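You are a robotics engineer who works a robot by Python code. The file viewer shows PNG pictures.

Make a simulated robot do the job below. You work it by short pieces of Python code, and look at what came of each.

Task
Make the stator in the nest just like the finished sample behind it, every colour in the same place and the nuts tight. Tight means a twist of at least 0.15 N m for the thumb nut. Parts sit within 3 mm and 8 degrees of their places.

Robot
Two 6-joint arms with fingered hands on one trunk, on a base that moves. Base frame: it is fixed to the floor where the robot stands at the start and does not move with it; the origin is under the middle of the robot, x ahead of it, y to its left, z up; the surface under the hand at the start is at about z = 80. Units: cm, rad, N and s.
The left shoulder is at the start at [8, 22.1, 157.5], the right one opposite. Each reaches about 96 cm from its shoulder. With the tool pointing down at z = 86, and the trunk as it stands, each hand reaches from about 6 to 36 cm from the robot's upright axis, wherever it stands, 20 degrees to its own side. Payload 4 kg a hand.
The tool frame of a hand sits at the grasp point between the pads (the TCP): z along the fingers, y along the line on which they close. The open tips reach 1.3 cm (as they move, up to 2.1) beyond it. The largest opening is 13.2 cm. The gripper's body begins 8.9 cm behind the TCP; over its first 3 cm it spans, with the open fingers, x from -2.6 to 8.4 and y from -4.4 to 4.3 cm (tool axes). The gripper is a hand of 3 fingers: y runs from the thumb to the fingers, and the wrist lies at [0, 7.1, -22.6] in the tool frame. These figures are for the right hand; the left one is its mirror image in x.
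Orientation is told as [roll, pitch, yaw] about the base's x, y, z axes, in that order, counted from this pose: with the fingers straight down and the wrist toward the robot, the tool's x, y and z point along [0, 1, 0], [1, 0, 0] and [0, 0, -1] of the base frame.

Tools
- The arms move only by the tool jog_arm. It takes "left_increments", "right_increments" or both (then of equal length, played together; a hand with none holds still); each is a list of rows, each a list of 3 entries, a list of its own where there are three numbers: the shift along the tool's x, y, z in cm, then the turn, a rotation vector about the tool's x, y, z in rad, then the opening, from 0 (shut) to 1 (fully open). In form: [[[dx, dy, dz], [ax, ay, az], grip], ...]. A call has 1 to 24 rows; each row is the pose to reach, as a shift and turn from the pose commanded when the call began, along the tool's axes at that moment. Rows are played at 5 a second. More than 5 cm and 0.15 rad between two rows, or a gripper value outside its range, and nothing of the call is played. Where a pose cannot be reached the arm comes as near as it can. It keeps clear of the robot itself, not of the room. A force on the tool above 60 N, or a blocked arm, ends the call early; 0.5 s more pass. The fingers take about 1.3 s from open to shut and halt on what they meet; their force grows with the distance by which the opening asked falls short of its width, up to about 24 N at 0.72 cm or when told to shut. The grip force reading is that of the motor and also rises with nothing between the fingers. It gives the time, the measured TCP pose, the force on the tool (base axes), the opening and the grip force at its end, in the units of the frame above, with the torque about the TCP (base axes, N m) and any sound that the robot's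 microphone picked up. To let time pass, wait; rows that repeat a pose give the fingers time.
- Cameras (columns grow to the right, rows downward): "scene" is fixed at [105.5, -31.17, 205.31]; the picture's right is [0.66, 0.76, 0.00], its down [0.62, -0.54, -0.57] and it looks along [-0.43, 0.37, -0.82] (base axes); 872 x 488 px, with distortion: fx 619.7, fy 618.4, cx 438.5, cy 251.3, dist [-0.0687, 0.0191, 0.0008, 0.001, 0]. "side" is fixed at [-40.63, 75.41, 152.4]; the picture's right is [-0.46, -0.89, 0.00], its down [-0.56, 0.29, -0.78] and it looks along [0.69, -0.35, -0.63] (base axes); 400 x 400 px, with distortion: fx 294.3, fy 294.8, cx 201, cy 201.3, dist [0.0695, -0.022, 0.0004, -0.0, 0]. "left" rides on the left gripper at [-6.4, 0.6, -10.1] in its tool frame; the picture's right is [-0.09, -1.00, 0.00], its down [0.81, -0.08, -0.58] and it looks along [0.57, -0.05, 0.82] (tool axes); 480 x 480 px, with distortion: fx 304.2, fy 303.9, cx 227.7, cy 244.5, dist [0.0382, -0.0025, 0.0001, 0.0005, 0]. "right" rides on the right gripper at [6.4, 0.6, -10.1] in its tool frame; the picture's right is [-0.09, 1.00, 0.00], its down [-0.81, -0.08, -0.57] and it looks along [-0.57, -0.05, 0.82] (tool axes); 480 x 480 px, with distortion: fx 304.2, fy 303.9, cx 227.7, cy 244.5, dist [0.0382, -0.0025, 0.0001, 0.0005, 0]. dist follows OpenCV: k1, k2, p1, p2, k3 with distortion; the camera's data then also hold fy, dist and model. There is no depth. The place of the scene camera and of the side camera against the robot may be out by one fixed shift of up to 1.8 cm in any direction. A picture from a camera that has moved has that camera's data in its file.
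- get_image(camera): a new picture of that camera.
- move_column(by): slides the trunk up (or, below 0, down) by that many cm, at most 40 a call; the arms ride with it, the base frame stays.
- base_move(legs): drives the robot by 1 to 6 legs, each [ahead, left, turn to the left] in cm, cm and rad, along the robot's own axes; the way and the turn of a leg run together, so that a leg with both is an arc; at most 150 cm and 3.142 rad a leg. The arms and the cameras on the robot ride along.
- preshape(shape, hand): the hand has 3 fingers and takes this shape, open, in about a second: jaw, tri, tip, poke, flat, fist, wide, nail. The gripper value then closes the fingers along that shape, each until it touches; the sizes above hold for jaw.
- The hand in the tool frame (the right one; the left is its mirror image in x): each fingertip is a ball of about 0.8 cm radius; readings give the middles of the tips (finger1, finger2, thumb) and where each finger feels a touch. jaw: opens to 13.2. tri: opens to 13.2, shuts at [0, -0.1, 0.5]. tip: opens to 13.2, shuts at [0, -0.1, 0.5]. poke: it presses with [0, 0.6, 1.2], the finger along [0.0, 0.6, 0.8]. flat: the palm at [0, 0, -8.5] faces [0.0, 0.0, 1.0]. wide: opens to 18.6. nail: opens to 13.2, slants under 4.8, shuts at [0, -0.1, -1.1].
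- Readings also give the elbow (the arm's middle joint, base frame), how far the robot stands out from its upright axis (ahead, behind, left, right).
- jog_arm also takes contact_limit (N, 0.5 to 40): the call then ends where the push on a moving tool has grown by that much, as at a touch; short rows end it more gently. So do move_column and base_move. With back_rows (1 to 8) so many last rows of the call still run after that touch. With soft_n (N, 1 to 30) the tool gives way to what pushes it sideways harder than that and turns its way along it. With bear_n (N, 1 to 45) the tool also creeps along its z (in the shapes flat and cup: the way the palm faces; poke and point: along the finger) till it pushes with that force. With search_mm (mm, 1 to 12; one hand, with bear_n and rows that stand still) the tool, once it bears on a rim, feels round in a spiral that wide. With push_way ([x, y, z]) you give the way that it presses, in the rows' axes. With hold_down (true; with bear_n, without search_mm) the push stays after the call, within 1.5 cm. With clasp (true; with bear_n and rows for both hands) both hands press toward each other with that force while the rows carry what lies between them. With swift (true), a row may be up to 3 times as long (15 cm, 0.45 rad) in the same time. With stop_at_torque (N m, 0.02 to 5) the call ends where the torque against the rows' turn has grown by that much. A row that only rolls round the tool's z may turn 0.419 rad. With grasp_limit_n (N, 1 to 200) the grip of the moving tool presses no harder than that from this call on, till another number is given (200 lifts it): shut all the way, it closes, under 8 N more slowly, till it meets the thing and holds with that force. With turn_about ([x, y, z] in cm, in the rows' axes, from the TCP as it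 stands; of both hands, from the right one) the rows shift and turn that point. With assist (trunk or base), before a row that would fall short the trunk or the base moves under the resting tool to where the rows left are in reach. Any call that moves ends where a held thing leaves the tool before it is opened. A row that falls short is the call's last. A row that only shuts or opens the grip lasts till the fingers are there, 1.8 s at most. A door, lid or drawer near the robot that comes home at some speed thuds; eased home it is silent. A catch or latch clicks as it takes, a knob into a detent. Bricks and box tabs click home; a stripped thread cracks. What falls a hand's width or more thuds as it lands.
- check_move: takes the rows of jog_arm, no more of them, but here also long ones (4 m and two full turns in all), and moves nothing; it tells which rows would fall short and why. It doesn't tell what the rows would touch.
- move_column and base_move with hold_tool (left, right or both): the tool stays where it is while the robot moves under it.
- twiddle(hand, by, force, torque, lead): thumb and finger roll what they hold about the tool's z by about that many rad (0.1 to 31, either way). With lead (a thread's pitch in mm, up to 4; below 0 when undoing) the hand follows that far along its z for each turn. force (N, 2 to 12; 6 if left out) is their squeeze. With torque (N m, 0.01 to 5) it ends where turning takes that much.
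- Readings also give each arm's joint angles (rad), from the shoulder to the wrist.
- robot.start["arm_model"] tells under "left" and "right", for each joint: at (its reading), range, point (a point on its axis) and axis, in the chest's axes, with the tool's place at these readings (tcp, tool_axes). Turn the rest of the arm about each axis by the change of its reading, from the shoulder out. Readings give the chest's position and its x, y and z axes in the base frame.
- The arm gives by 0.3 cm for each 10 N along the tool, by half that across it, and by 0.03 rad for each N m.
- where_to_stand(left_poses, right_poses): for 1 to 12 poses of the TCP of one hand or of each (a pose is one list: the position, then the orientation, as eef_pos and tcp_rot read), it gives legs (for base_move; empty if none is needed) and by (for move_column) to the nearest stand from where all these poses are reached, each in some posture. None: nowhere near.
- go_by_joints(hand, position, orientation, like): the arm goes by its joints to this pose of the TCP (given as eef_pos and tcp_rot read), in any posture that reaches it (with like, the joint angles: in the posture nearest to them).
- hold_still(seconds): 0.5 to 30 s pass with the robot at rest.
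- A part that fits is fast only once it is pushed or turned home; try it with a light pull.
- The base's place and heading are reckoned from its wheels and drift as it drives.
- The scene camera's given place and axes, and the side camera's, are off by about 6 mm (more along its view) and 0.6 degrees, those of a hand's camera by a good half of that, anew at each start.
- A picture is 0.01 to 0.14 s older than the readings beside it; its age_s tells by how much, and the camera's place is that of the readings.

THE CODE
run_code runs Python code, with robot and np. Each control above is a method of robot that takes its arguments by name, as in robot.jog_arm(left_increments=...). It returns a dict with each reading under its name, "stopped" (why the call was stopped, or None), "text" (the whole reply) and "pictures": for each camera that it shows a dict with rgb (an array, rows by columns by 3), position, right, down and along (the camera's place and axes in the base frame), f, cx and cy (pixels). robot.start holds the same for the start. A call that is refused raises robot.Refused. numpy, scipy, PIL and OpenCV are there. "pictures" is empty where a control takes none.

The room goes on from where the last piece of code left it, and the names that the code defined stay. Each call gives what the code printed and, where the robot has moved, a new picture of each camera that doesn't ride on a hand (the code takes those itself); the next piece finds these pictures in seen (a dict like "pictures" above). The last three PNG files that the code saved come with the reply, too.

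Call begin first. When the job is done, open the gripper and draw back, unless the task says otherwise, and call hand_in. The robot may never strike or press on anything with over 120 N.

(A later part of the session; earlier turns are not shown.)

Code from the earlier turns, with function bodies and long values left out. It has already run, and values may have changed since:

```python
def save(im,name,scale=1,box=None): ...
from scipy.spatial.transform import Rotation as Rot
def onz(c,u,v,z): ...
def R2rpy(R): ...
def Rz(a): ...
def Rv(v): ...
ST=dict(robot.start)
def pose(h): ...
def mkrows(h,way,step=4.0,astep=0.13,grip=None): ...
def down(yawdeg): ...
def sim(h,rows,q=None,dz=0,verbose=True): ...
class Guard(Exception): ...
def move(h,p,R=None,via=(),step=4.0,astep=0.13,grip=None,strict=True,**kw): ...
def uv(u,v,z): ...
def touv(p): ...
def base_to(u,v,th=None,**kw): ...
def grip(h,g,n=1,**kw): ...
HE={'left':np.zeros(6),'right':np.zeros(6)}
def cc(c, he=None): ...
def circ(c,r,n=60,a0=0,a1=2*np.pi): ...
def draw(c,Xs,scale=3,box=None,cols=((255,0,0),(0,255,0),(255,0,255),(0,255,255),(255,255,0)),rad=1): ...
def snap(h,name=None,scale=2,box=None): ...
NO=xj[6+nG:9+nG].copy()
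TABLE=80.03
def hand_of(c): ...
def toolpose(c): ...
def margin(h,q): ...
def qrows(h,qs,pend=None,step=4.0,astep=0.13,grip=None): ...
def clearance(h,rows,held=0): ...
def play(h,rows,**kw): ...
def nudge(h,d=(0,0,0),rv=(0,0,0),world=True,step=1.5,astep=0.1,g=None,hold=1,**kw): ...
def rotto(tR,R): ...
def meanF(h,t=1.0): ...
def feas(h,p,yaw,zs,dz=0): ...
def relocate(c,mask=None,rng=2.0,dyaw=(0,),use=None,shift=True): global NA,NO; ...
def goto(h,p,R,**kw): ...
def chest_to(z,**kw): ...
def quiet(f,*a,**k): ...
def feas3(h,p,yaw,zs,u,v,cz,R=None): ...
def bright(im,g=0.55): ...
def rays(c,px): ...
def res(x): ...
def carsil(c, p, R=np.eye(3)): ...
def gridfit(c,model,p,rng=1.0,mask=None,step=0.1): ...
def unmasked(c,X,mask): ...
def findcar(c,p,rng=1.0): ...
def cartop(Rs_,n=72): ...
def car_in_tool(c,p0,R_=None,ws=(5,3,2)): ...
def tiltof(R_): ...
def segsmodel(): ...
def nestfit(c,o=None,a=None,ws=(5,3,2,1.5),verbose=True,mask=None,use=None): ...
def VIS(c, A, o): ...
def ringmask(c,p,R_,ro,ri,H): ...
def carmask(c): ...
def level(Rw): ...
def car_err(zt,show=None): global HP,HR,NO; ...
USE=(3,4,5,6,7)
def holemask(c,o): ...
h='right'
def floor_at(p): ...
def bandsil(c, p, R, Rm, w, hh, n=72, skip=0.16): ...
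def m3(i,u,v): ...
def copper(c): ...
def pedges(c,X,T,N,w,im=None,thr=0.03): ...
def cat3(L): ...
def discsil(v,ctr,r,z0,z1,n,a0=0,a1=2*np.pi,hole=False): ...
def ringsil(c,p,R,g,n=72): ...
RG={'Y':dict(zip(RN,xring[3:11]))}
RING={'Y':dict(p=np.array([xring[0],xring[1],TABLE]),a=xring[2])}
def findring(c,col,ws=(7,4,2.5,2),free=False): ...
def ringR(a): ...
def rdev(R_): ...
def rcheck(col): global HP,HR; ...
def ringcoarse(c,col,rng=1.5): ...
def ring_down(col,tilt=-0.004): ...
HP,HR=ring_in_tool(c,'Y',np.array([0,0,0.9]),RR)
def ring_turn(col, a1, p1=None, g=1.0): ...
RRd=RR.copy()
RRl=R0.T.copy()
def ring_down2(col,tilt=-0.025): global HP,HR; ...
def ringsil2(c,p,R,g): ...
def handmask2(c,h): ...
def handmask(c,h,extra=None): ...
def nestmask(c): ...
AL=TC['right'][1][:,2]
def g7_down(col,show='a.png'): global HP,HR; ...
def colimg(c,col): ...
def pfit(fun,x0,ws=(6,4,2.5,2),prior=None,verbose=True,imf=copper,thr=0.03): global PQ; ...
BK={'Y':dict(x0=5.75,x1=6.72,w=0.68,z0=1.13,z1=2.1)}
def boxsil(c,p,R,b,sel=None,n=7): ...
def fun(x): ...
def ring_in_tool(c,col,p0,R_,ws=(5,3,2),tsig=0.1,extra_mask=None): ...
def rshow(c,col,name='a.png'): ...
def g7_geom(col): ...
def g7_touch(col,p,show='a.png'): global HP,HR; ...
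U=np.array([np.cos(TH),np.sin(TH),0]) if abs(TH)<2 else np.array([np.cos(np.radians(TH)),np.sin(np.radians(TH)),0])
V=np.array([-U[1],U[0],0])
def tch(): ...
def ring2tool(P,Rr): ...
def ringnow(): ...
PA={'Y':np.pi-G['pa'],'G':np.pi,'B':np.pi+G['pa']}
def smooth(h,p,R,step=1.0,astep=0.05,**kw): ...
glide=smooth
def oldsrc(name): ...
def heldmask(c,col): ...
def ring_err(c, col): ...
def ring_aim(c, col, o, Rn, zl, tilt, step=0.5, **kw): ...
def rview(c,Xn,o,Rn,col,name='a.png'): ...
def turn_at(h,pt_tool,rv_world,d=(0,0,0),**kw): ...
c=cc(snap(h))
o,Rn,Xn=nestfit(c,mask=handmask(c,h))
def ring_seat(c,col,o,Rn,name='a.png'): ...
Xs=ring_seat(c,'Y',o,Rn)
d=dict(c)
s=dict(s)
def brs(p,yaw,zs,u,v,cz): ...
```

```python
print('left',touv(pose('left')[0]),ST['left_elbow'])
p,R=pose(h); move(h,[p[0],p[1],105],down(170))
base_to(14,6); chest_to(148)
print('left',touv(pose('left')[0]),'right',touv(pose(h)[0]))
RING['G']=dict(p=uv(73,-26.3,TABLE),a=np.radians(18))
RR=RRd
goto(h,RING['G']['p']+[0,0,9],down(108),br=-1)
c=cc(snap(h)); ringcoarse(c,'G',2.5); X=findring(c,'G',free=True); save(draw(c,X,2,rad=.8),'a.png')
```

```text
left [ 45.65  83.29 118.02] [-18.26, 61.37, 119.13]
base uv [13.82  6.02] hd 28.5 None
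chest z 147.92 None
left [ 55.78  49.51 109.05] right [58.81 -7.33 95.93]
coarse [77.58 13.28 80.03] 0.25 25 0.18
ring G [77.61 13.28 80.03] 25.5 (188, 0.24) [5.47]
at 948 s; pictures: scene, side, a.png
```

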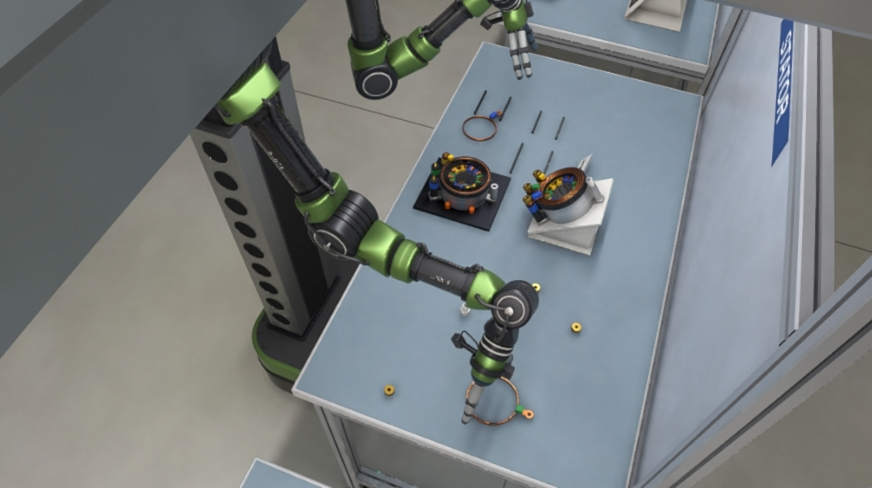

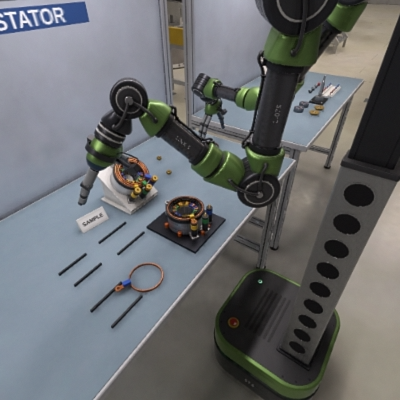

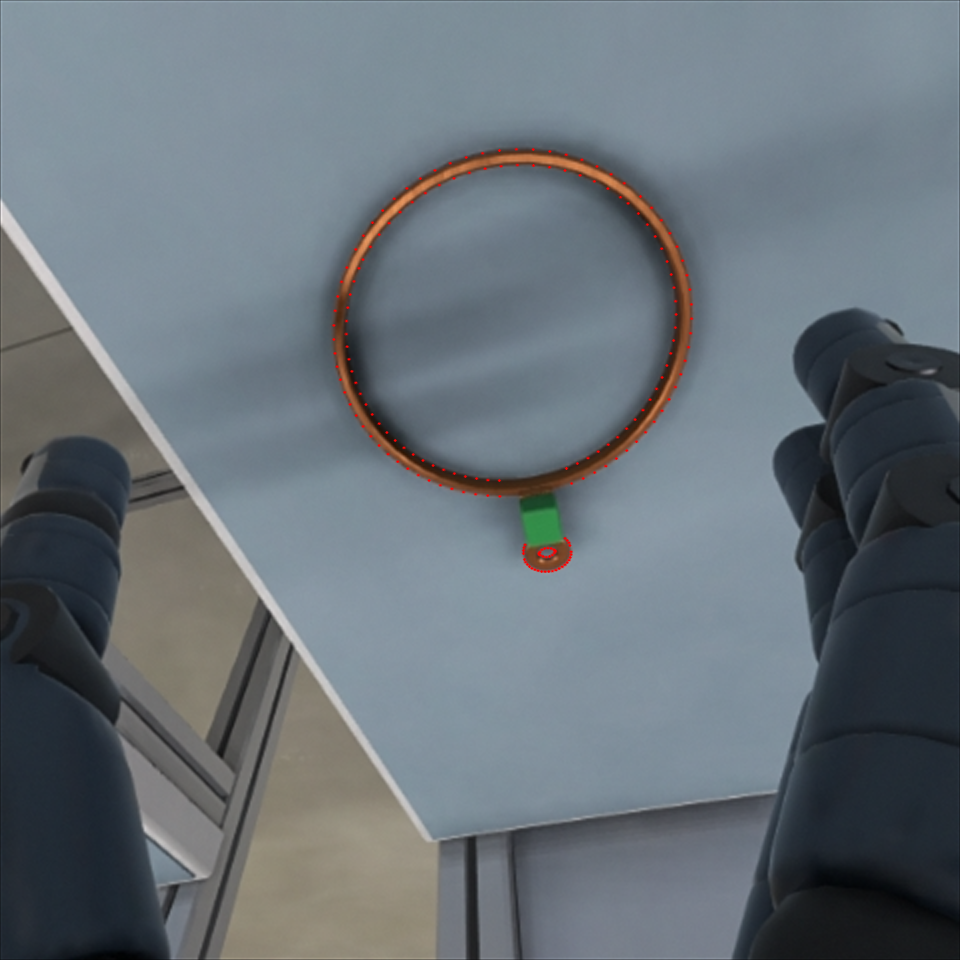

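```python
im=c['rgb'].astype(float)
for y in (130,160,190,300,340,380,410):
    row=im[y,:260]; g=row.sum(1); x0=int(np.interp(y,[100,420],[0,215])); 
    print(y,x0,[int(v) for v in g[max(x0-8,0):x0+9]])
save(bright(c['rgb']),'a.png',10,(240,225,305,300))
```

```text
130 20 [369, 509, 599, 630, 631, 623, 617, 624, 619, 554, 453, 427, 431, 435, 432, 432, 436]
160 40 [306, 334, 478, 586, 614, 615, 612, 608, 607, 590, 510, 444, 432, 438, 436, 433, 429]
190 60 [290, 283, 315, 454, 559, 585, 583, 579, 577, 574, 539, 450, 419, 422, 423, 418, 417]
300 134 [354, 356, 316, 227, 234, 397, 580, 608, 606, 607, 591, 525, 455, 453, 456, 452, 454]
340 161 [365, 368, 365, 362, 361, 412, 538, 593, 594, 597, 581, 489, 441, 442, 444, 441, 444]
380 188 [370, 370, 373, 373, 369, 437, 550, 586, 584, 583, 524, 440, 426, 431, 437, 432, 434]
410 208 [430, 428, 430, 429, 428, 460, 546, 585, 580, 557, 490, 423, 420, 420, 422, 422, 418]
at 948 s; pictures: a.png
```

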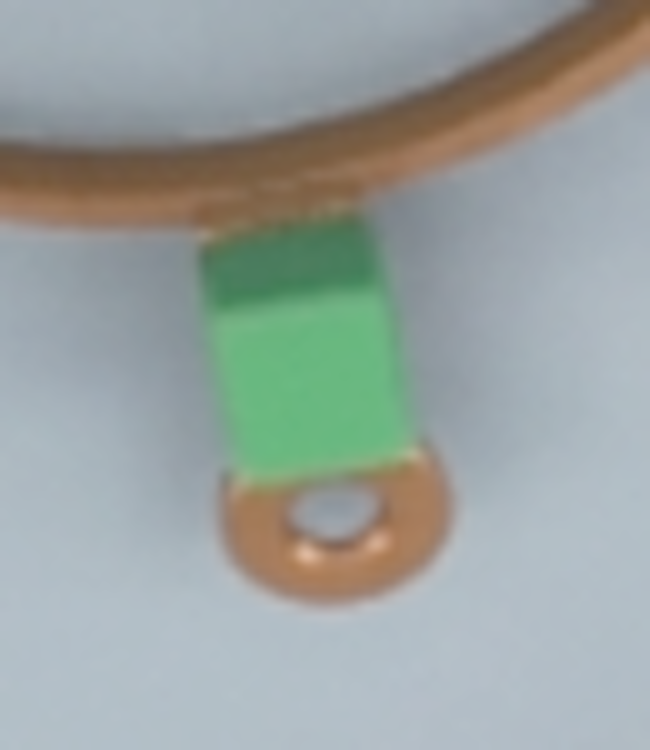

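```python
E=np.array([onz(c,x,y,TABLE) for x,y in [(12.7,130),(33.9,160),(55.2,190),(131.0,300),(158.5,340),(185.4,380),(205.6,410)]]); print(np.array([touv(e) for e in E])); print(touv(RING['G']['p']))
def blockfit(c,col):
    s=RING[col]; R_=Rz(s['a']); b=dict(BK[col]); _,sel=boxsil(c,s['p'],R_,b); ci=colimg(c,col)
    def fun(x):
        b.update(x0=x[0],x1=x[1],w=x[2]); X,T,N=boxsil(c,s['p']+R_@[0,x[3],0],R_,b,sel)[0]; return [(c,X,T,N,np.ones(len(X),bool),ci)]
    x=pfit(fun,[b['x0'],b['x1'],b['w'],0],(6,4,2)); print(x); return fun(x)[0][1],x
X,x=blockfit(c,'G'); d=dict(c); d['rgb']=bright(c['rgb']); save(draw(d,X,10,(240,225,305,300),rad=2),'a.png')
```

```text
[[ 68.37 -38.27  80.03]
 [ 70.27 -38.22  80.03]
 [ 72.43 -38.14  80.03]
 [ 83.41 -37.86  80.03]
 [ 89.18 -37.68  80.03]
 [ 96.41 -37.48  80.03]
 [103.16 -37.28  80.03]]
[ 74.72 -24.84  80.03]
pfit n=42 med=0.12
[5.56 6.97 0.68 0.  ]
at 948 s; pictures: a.png
```

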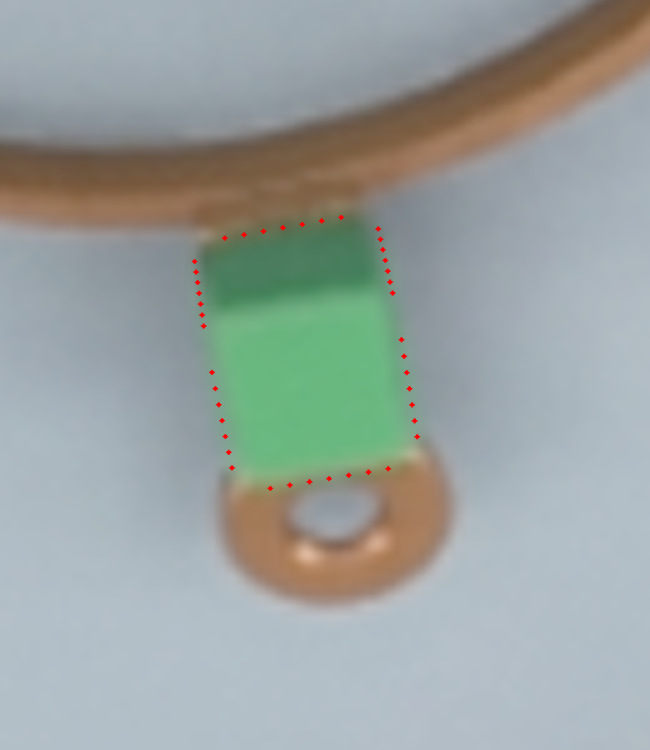

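```python
BK['G'].update(x0=5.42,w=0.63)
RR=Rz(np.radians(-25))@RRd; print(np.degrees(R2rpy(ringR(RING['G']['a']))))
p1=uv(71,-38.2+5.62-1.1,TABLE)
print(feas(h,p1,168,(81,87)),feas(h,RING['G']['p'],90,(81,87)))
nudge(h,[0,0,-3]); 
c,X=ring_turn('G',103,p1); save(draw(c,X,2,rad=.8),'a.png'); print(touv(RING['G']['p']))
```

```text
[ 0.    0.   90.45]
[-1.    0.36] [0.2 0.2]
ring in tool [-0.03 -0.09  1.54] [ 0.33  0.7  -0.58]
[-0.04  0.12  0.89] ['right_touch: [[1.17, 7.42, 1.34], -, [0.01, -7.56, 1.14]]']
w 11.18
coarse [78.39  3.73 80.03] 0.25 104 0.19
ring G [78.38  3.78 80.03] 102.9 (184, 0.53) []
[ 70.92 -33.58  80.03]
at 965 s; pictures: scene, side, a.png
```

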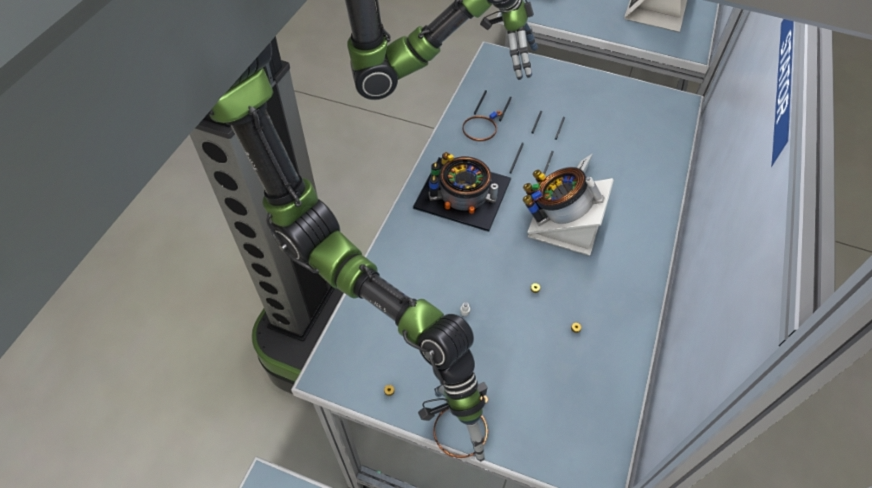

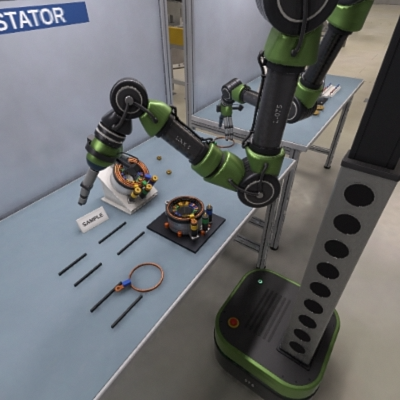

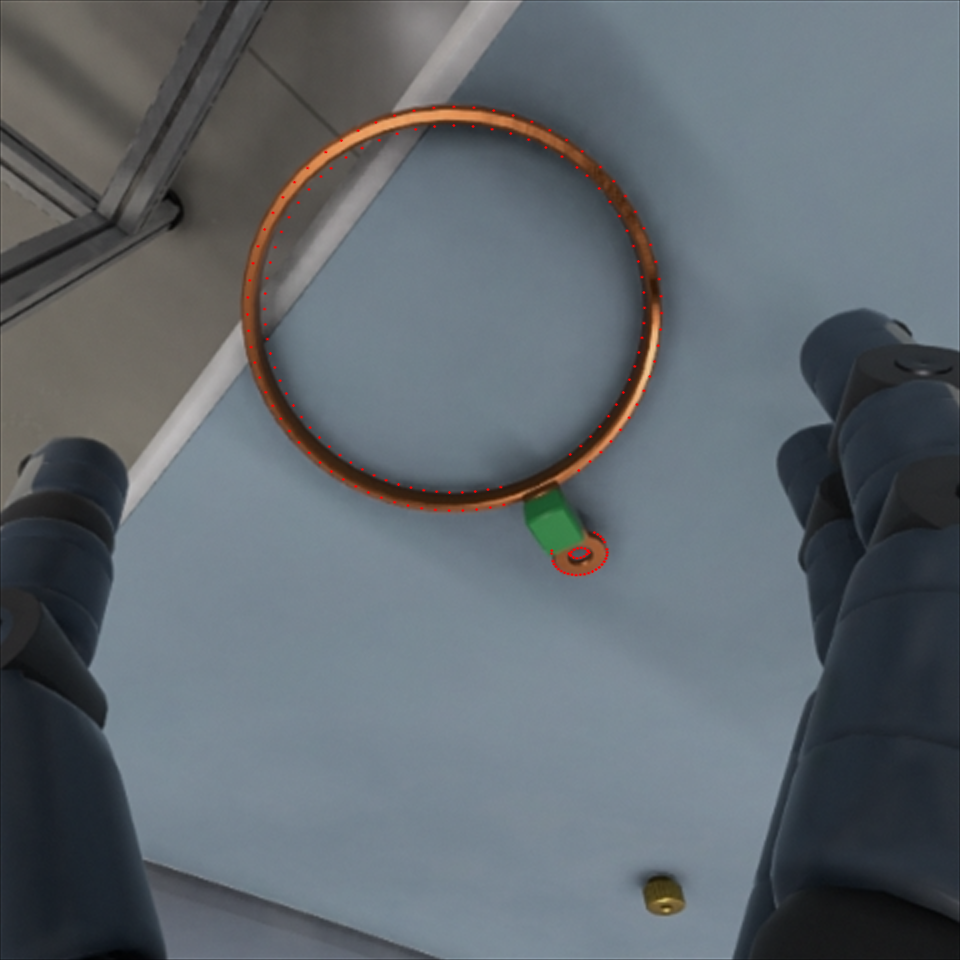

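```python
q=np.array(ST['left_joint angles']); q[0]=1.1; rows=qrows('left',[q]); print(clearance('left',rows)); play('left',rows); print(touv(pose('left')[0]))
RR=RRl
def g7_geom(col):
    t=np.array(ST[h+'_fingertips']); f=t[:2].mean(0); f[0]=0; d=f-t[2]; span=np.hypot(d[1],d[2])
    tilt=np.arcsin(1.5/span)+np.arctan2(d[2],d[1])
    Rin=Rv([tilt,0,0])@RRl; return Rin,f-Rin@[7.55,0,1.72]
def g7_approach(col,g,show='a.png'):
    global HP,HR
    s=RING[col]; grip(h,g,2); Rin,want=g7_geom(col); print(ST[h+'_fingertips'],'tilt',rdev(Rin),'want',want)
    R=Rz(s['a'])@Rin.T; move(h,s['p']+[0,0,4.5]-R@want,R)
    c=cc(snap(h)); findring(c,col); tp,tR=toolpose(c); R=Rz(s['a'])@Rin.T
    nudge(h,s['p']+[0,0,2.2]-R@want-tp,rotto(tR,R),step=1.0,contact_limit=3)
    p,R_=want+Rin@[0,0,-2.2]-0.22*AL,Rin
    for up in (1.2,0.6):
        c=cc(snap(h)); p,R_=ring_in_tool(c,col,p,R_,ws=(8,5,3,2)); pt=p+0.22*AL
        yaw=Rot.from_matrix(Rin.T@R_).as_rotvec()[2]; d=pt+Rin@[0,0,up]-want
        print('err',Rin.T@(pt-want),'rot',np.degrees(Rot.from_matrix(Rin.T@R_).as_rotvec()),PQ)
        if abs(yaw)>0.05 or np.abs((Rin.T@(pt-want))[:2]).max()>0.5: HP,HR=p,R_; rshow(c,col,show); raise Guard('odd fit')
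        r=nudge(h,d,Rin@[0,0,yaw],world=False,step=0.4,contact_limit=3); p=want+Rin@[0,0,-up]-0.22*AL; R_=Rin
        if r['stopped']: raise Guard('early touch')
    c=cc(snap(h)); HP,HR=ring_in_tool(c,col,p,R_); print('err',Rin.T@(HP+0.22*AL-want),np.degrees(Rot.from_matrix(Rin.T@HR).as_rotvec()),PQ); rshow(c,col,show)
g7_approach('G',0.965)
```

```text
25.46001708828193
[ 40.86  62.84 109.4 ]
[[1.25, 7.04, 0.6], [-1.2, 7.03, 0.49], [0.04, -7.0, 0.41]] tilt [6.69 0.   0.  ] want [ 0.   -0.66  1.37]
ring G [78.45  3.72 80.03] 103.3 (188, 0.41) []
err [ 0.05 -0.2  -2.23] rot [ 0.11  0.27 -0.12] (213, 0.34)
err [ 0.01 -0.01 -1.21] rot [0.12 0.13 0.23] (196, 0.34)
err [-0.02 -0.02 -0.64] [ 0.34  0.07 -0.37] (188, 0.3)
at 973 s; pictures: scene, side, a.png
```

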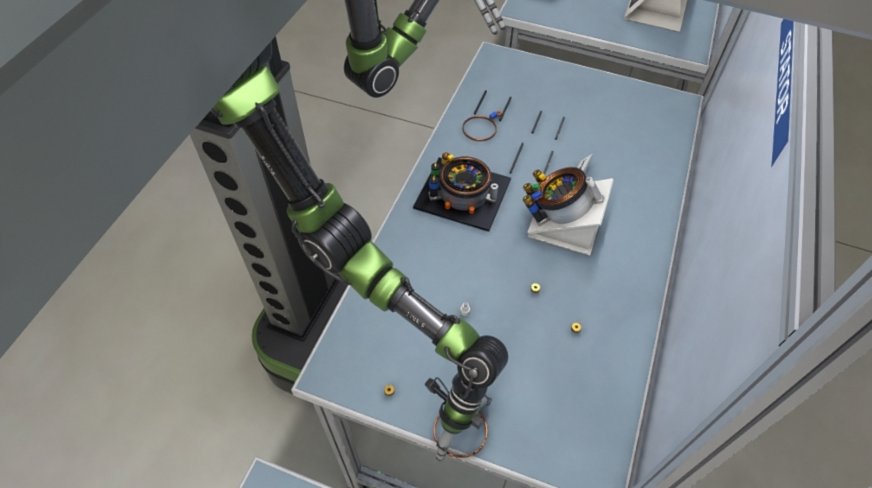

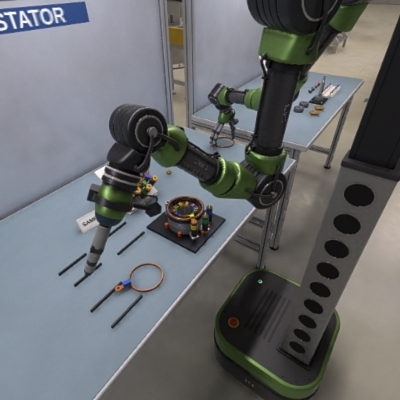

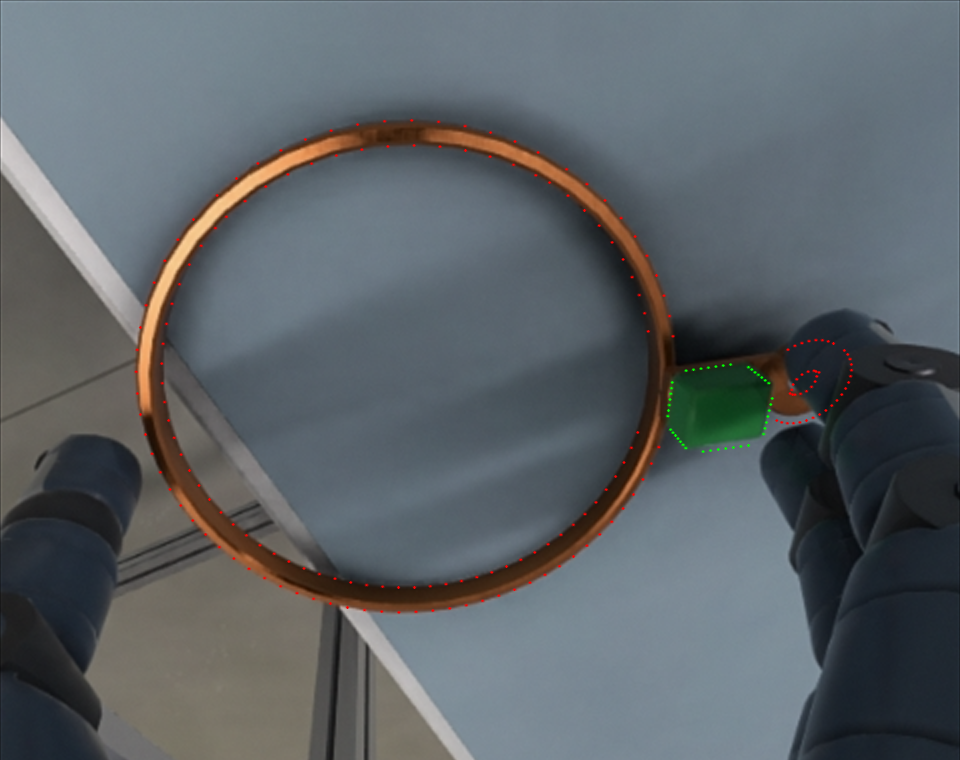

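```python
def g7_take(col):
    global HP,HR
    Rin,want=g7_geom(col); e=Rin.T@(HP+0.22*AL-want); yaw=Rot.from_matrix(Rin.T@HR).as_rotvec()[2]
    r=quiet(nudge,h,Rin@[e[0],e[1]+7*yaw,e[2]-0.1],world=False,step=0.06,contact_limit=1.5); print(r['stopped'] is not None,meanF(h,0.6),tch())
    c=cc(snap(h)); HP,HR=ring_in_tool(c,col,want-0.22*AL,Rin); e=Rin.T@(HP+0.22*AL-want); print('before',e,np.degrees(Rot.from_matrix(Rin.T@HR).as_rotvec()),PQ); rshow(c,col,'a.png')
    if abs(e[2])>0.2: raise Guard('height')
    grip(h,0.0,1,grasp_limit_n=4); print(meanF(h,0.6),tch(),ST[h+'_fingertips']); c=rcheck(col)
    nudge(h,[0,0,1.0],step=0.15); print(meanF(h,0.6),tch(),ST[h+'_fingertips']); c=rcheck(col); rshow(c,col,'b.png')
g7_take('G')
```

```text
True [-0.26  0.38  1.38] ['right_touch: [[0.83, 6.96, 0.55], [-0.67, 7.62, 1.04], -]']
before [-0.09  0.04  0.21] [ 0.49  0.7  -0.36] (180, 0.26)
Traceback (most recent call last):
  File "code137", line 9, in <module>
    g7_take('G')
    ~~~~~~~^^^^^
  File "code137", line 6, in g7_take
    if abs(e[2])>0.2: raise Guard('height')
                      ^^^^^^^^^^^^^^^^^^^^^
Guard: height
at 978 s; pictures: scene, side, a.png
```

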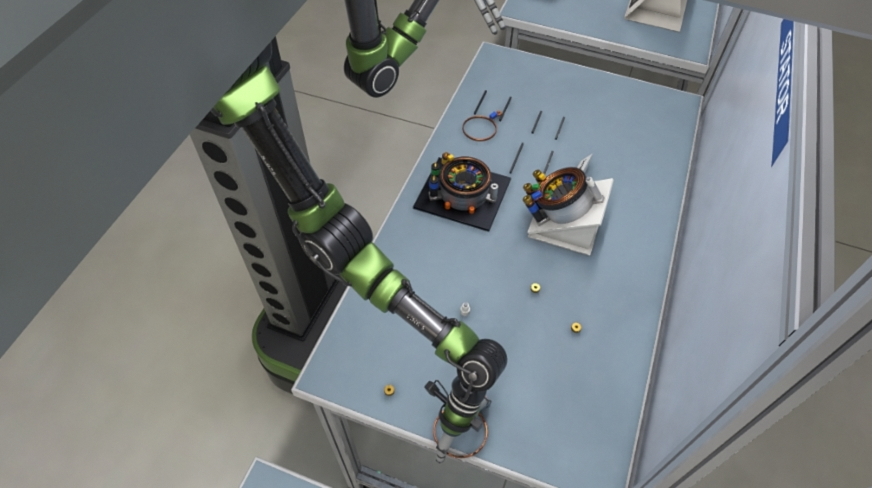

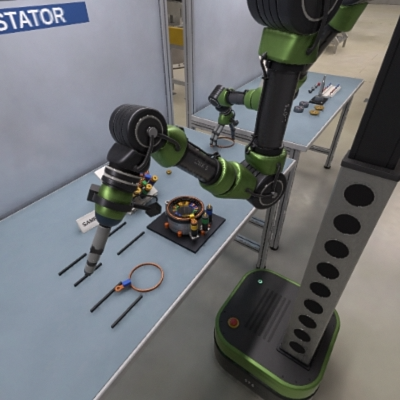

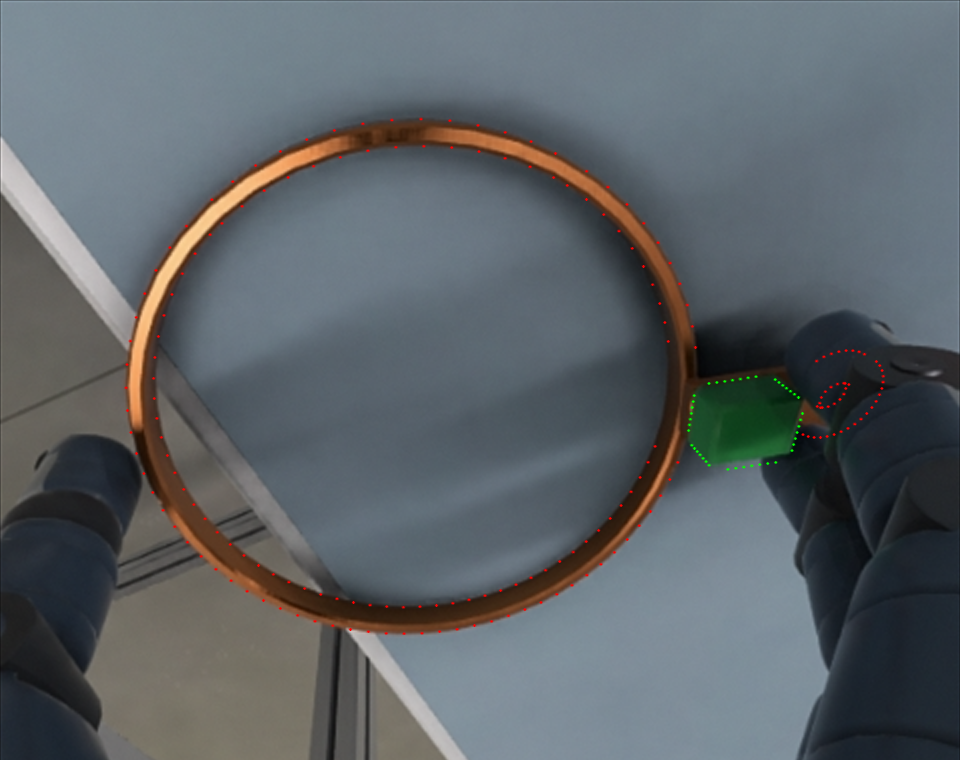

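```python
nudge(h,[0,0,0.14]); c=rcheck('G'); print(meanF(h,0.6),tch())
grip(h,0.0,1,grasp_limit_n=4); print(meanF(h,0.6),tch(),ST[h+'_fingertips']); c=rcheck('G')
nudge(h,[0,0,1.0],step=0.15); print(meanF(h,0.6),tch(),ST[h+'_fingertips']); c=rcheck('G'); rshow(c,'G','b.png')
```

```text
held [ 0.15 -0.65  1.15] [6.86 0.35 0.92] (178, 0.27) 12.73 0.0
[ 0.16 -0.04  0.14] []
[ 0.13 -0.56  0.58] ['right_touch: [[0.72, 6.43, 0.38], [-0.64, 6.72, 0.59], [0.1, -6.05, 0.32]]'] [[1.2, 6.78, 0.56], [-1.22, 6.75, 0.51], [0.0, -6.75, 0.45]]
held [ 0.18 -0.74  1.14] [7.16 0.54 1.08] (163, 0.19) 12.01 3.8
[ 0.04  0.48 -0.55] ['right_touch: [[0.73, 6.38, 0.2], [-0.6, 6.5, 0.21], [0.08, -6.15, 0.29]]'] [[1.2, 6.78, 0.56], [-1.19, 6.64, 0.6], [0.0, -6.75, 0.45]]
held [ 0.21 -0.73  1.17] [7.24 1.41 0.99] (164, 0.24) 12.02 4.4
at 983 s; pictures: scene, side, b.png
```

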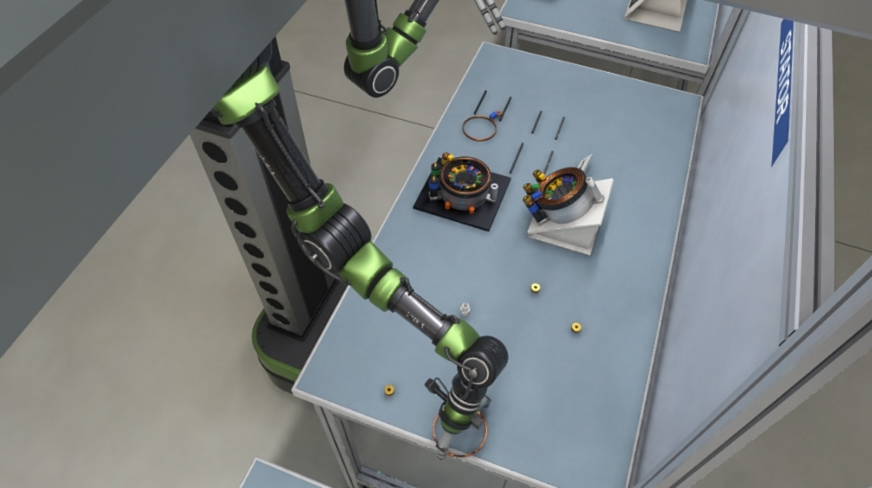

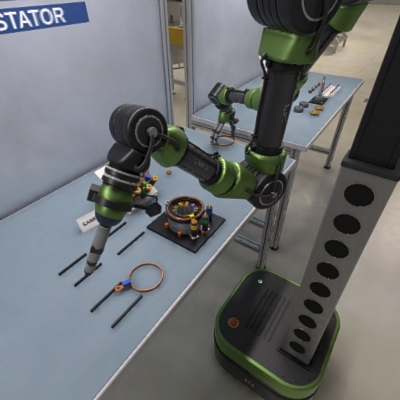

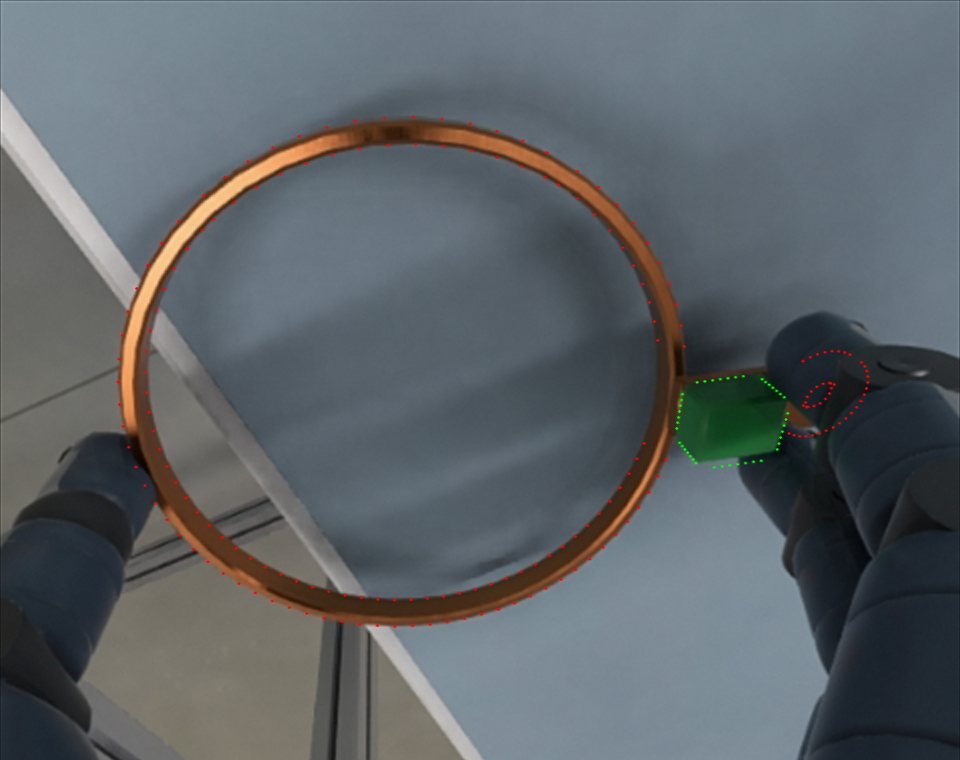

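```python
nudge(h,[0,0,0.6],step=0.2); nudge(h,4*V,step=0.4); print(tch()); c=rcheck('G')
nudge(h,-5*U,step=1.2); nudge(h,3*V,step=1.2);print(tch()); c=rcheck('G')
P,Rr=ringnow(); print(touv(P))
W=[(uv(58,-19.5,82),120),(uv(50,-10,82),140),(uv(47,3,82),170),(uv(47,3,91.7),170),(NO+[0,0,5],209)]
rows=mkrows(h,[ring2tool(P,Rz(np.radians(y))) for P,y in W],1.5,0.07); e,qs=sim(h,rows,verbose=False); print(len(rows),e,np.round([margin(h,q) for q in qs],2),np.abs(np.diff(qs,axis=0)).max())
rshow(c,'G','b.png'); save(c['rgb'],'a.png',2)
```

```text
['right_touch: [[0.72, 6.52, 0.35], [-0.58, 6.46, 0.3], [0.13, -6.15, 0.43]]']
held [ 0.17 -0.73  1.17] [ 6.97 -0.43  1.02] (165, 0.17) 11.95 3.7
['right_touch: [[0.67, 6.41, 0.22], [-0.57, 6.38, 0.37], [0.06, -6.2, 0.28]]']
held [ 0.17 -0.75  1.17] [ 7.01 -0.45  1.03] (171, 0.21) 11.94 3.7
[ 65.94 -27.06  81.71]
49 0.00014031085747754932 [0.41 0.41 0.41 0.41 0.42 0.42 0.42 0.39 0.37 0.34 0.32 0.29 0.27 0.25 0.23 0.21 0.2  0.2  0.2  0.2  0.21 0.21 0.22 0.23 0.25 0.26 0.26 0.25 0.25 0.26 0.26
 0.26 0.25 0.25 0.26 0.27 0.28 0.29 0.31 0.32 0.34 0.35 0.37 0.39 0.41 0.43 0.46 0.48 0.51] 0.05129733915797735
at 990 s; pictures: scene, side, b.png, a.png
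```

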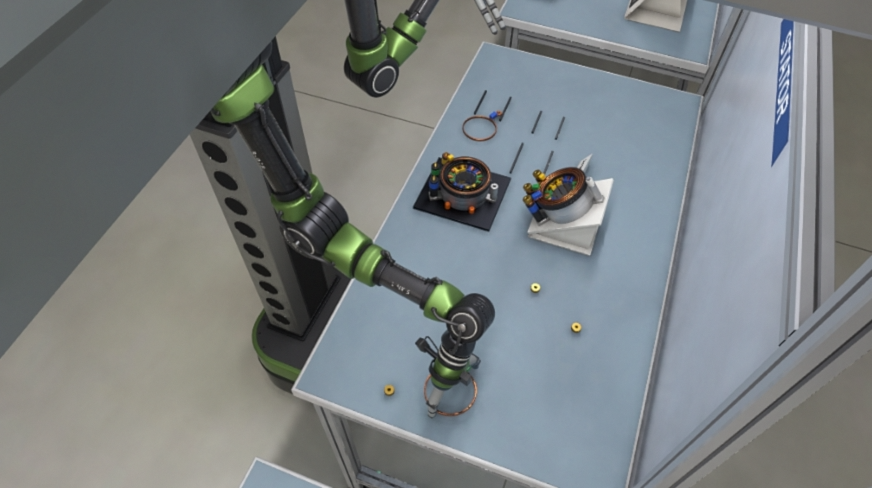

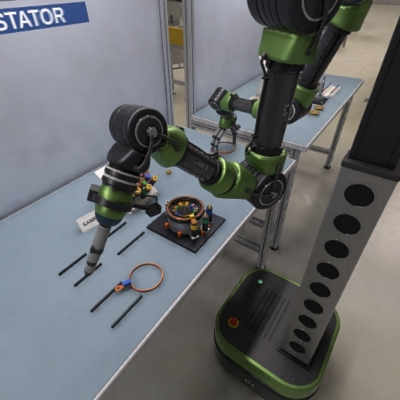

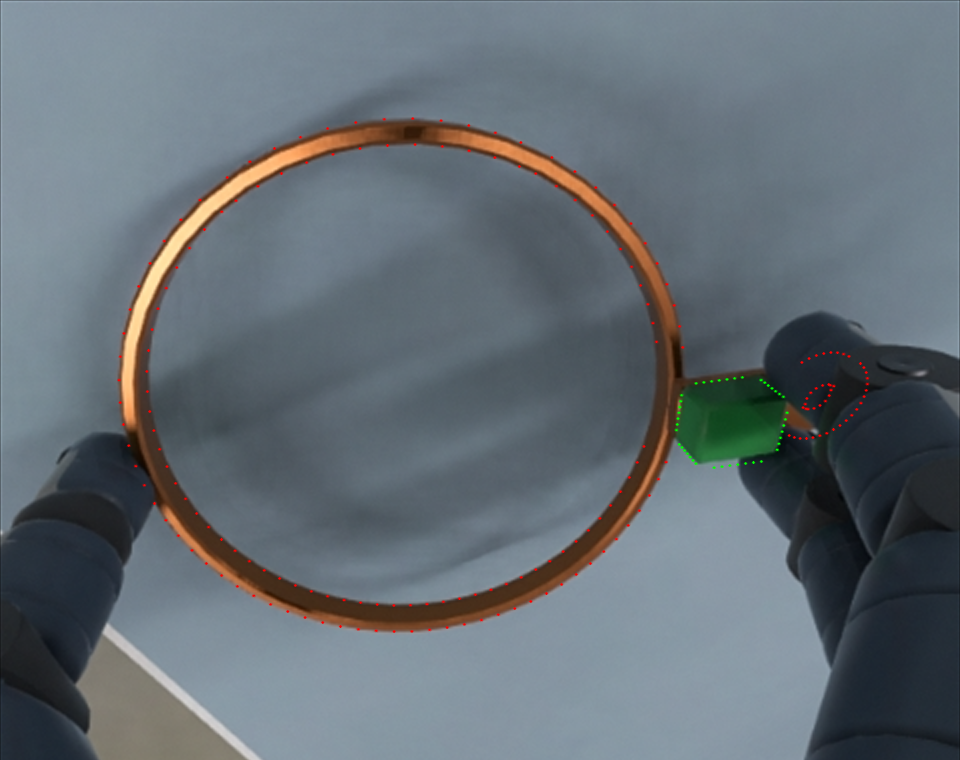

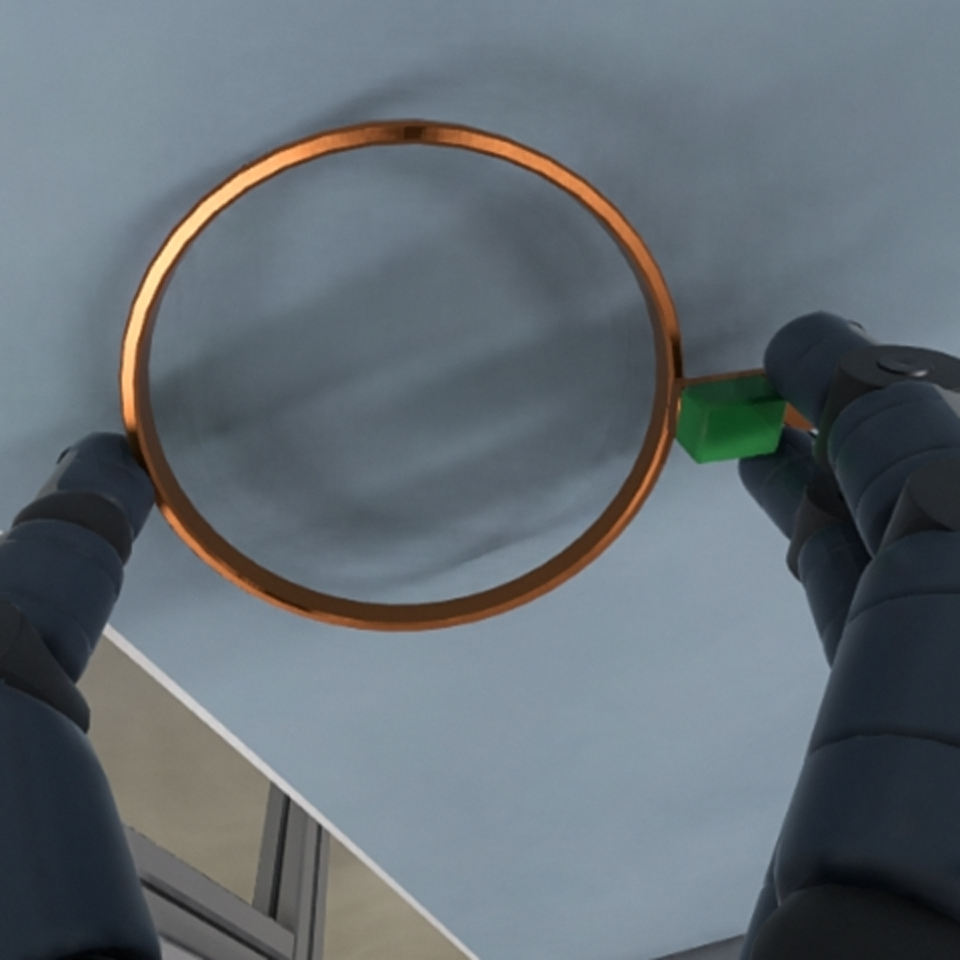

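```python
W=[(uv(57,-21,82),130),(uv(49.5,-10.5,82),150),(uv(47,2,82),175)]
for P,y in W:
    glide(h,*ring2tool(P,Rz(np.radians(y)))); c=rcheck('G'); assert ST[h+'_grip_width']>11.5
glide(h,*ring2tool(uv(47,2,91.8),Rz(np.radians(185))),step=0.8); c=rcheck('G'); print(tch()); assert ST[h+'_grip_width']>11.5
glide(h,*ring2tool(uv(48,14,91.8),Rz(np.radians(198)))); c=rcheck('G'); assert ST[h+'_grip_width']>11.5
glide(h,*ring2tool(NO+[0,0,5],Rz(np.radians(209)))); c=rcheck('G'); print(tch())
Xn=relocate(c,heldmask(c,'G'),rng=2.5,dyaw=(-0.02,0,0.02,0.04),use=USE); o,Rn,Xn,e,rv,L=ring_err(c,'G'); rview(c,Xn,o,Rn,'G')
```

```text
held [ 0.17 -0.75  1.18] [ 6.74 -0.44  0.97] (170, 0.21) 11.95 4.3
held [ 0.17 -0.75  1.18] [ 6.58 -0.3   0.68] (166, 0.16) 11.95 3.6
held [ 0.22 -0.78  1.22] [6.75 1.49 0.69] (166, 0.24) 12.01 3.9
held [ 0.23 -0.77  1.24] [7.04 1.86 0.98] (162, 0.32) 12.03 3.8
['right_touch: [[0.68, 6.27, 0.24], [-0.57, 6.33, 0.32], [0.15, -6.04, 0.32]]']
held [ 0.2  -0.76  1.24] [7.   1.32 1.05] (160, 0.39) 11.93 4.1
held [ 0.19 -0.74  1.22] [7.17 0.55 1.  ] (157, 0.32) 11.93 4.0
['right_touch: [[0.72, 6.38, 0.29], [-0.59, 6.24, 0.2], [0.11, -6.13, 0.34]]']
fit n=380 inl=0.87 med=0.26
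nest moved [ 0.59  0.23 -0.09] yaw 0.18
fit n=379 inl=0.87 med=0.26
nest [ 0. -0.  0.] yaw -0.00 | ring [ 0.4  -0.09  5.2 ] rot [-0.64 -0.06 -0.85] lug [ 0.39 -0.2   6.21]
at 1014 s; pictures: scene, side, a.png
```

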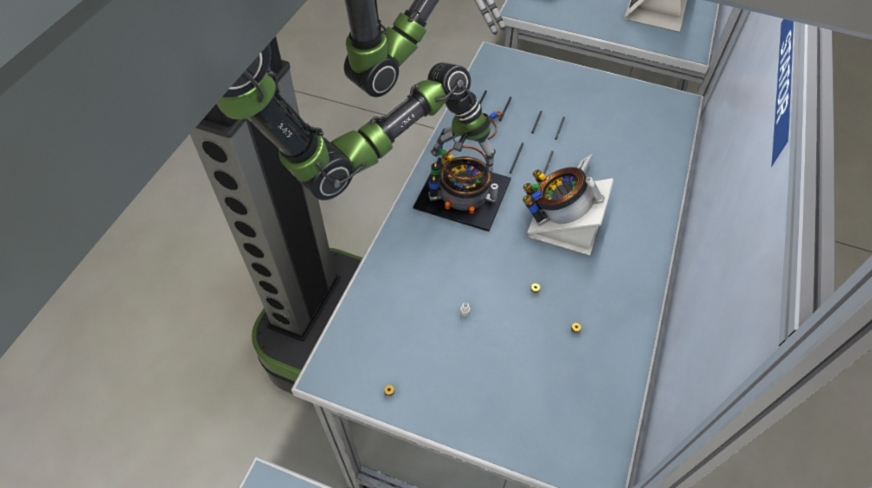

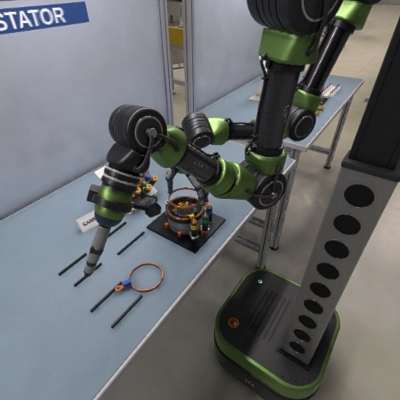

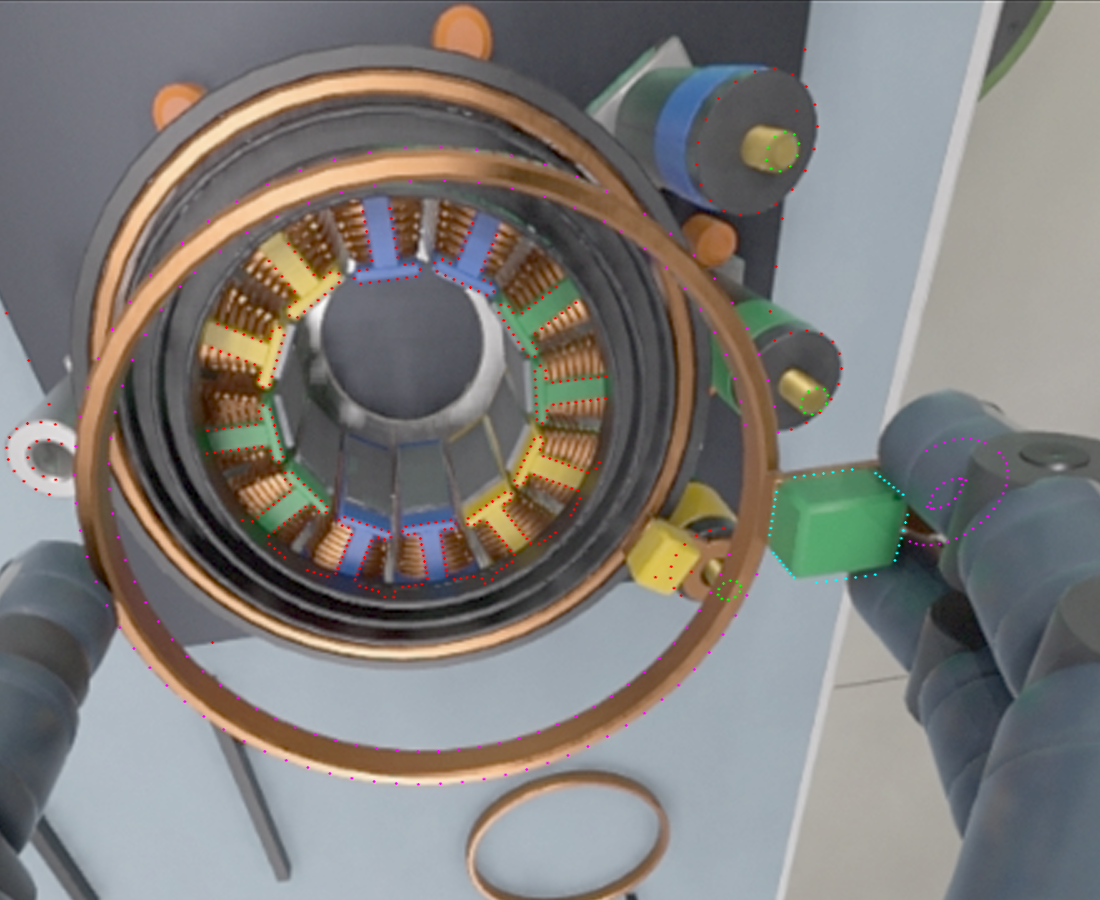

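```python
r=ring_aim(c,'G',o,Rn,3.4,5,contact_limit=2)
c=rcheck('G'); o,Rn,Xn,e,rv,L=ring_err(c,'G')
r=ring_aim(c,'G',o,Rn,2.65,5,contact_limit=2)
c=rcheck('G'); o,Rn,Xn,e,rv,L=ring_err(c,'G'); rview(c,Xn,o,Rn,'G'); print(meanF(h,0.5),tch())
```

```text
held [ 0.18 -0.77  1.21] [6.75 0.73 0.6 ] (148, 0.35) 11.93 3.8
fit n=381 inl=0.86 med=0.29
nest [-0.11  0.02  0.2 ] yaw -0.08 | ring [-0.02 -0.08  3.  ] rot [0.01 4.87 0.44] lug [ 0.03 -0.01  3.3 ]
held [ 0.18 -0.77  1.2 ] [6.78 0.76 0.76] (143, 0.39) 11.93 4.1
fit n=377 inl=0.83 med=0.29
nest [-0.09 -0.07  0.08] yaw -0.10 | ring [-0.12  0.06  2.41] rot [ 0.11  4.85 -0.21] lug [-0.07  0.03  2.7 ]
[-0.25  0.12 -0.92] ['right_touch: [[0.64, 6.4, 0.38], [-0.55, 6.35, 0.27], [-0.04, -6.09, 0.3]]']
at 1017 s; pictures: scene, side, a.png
```

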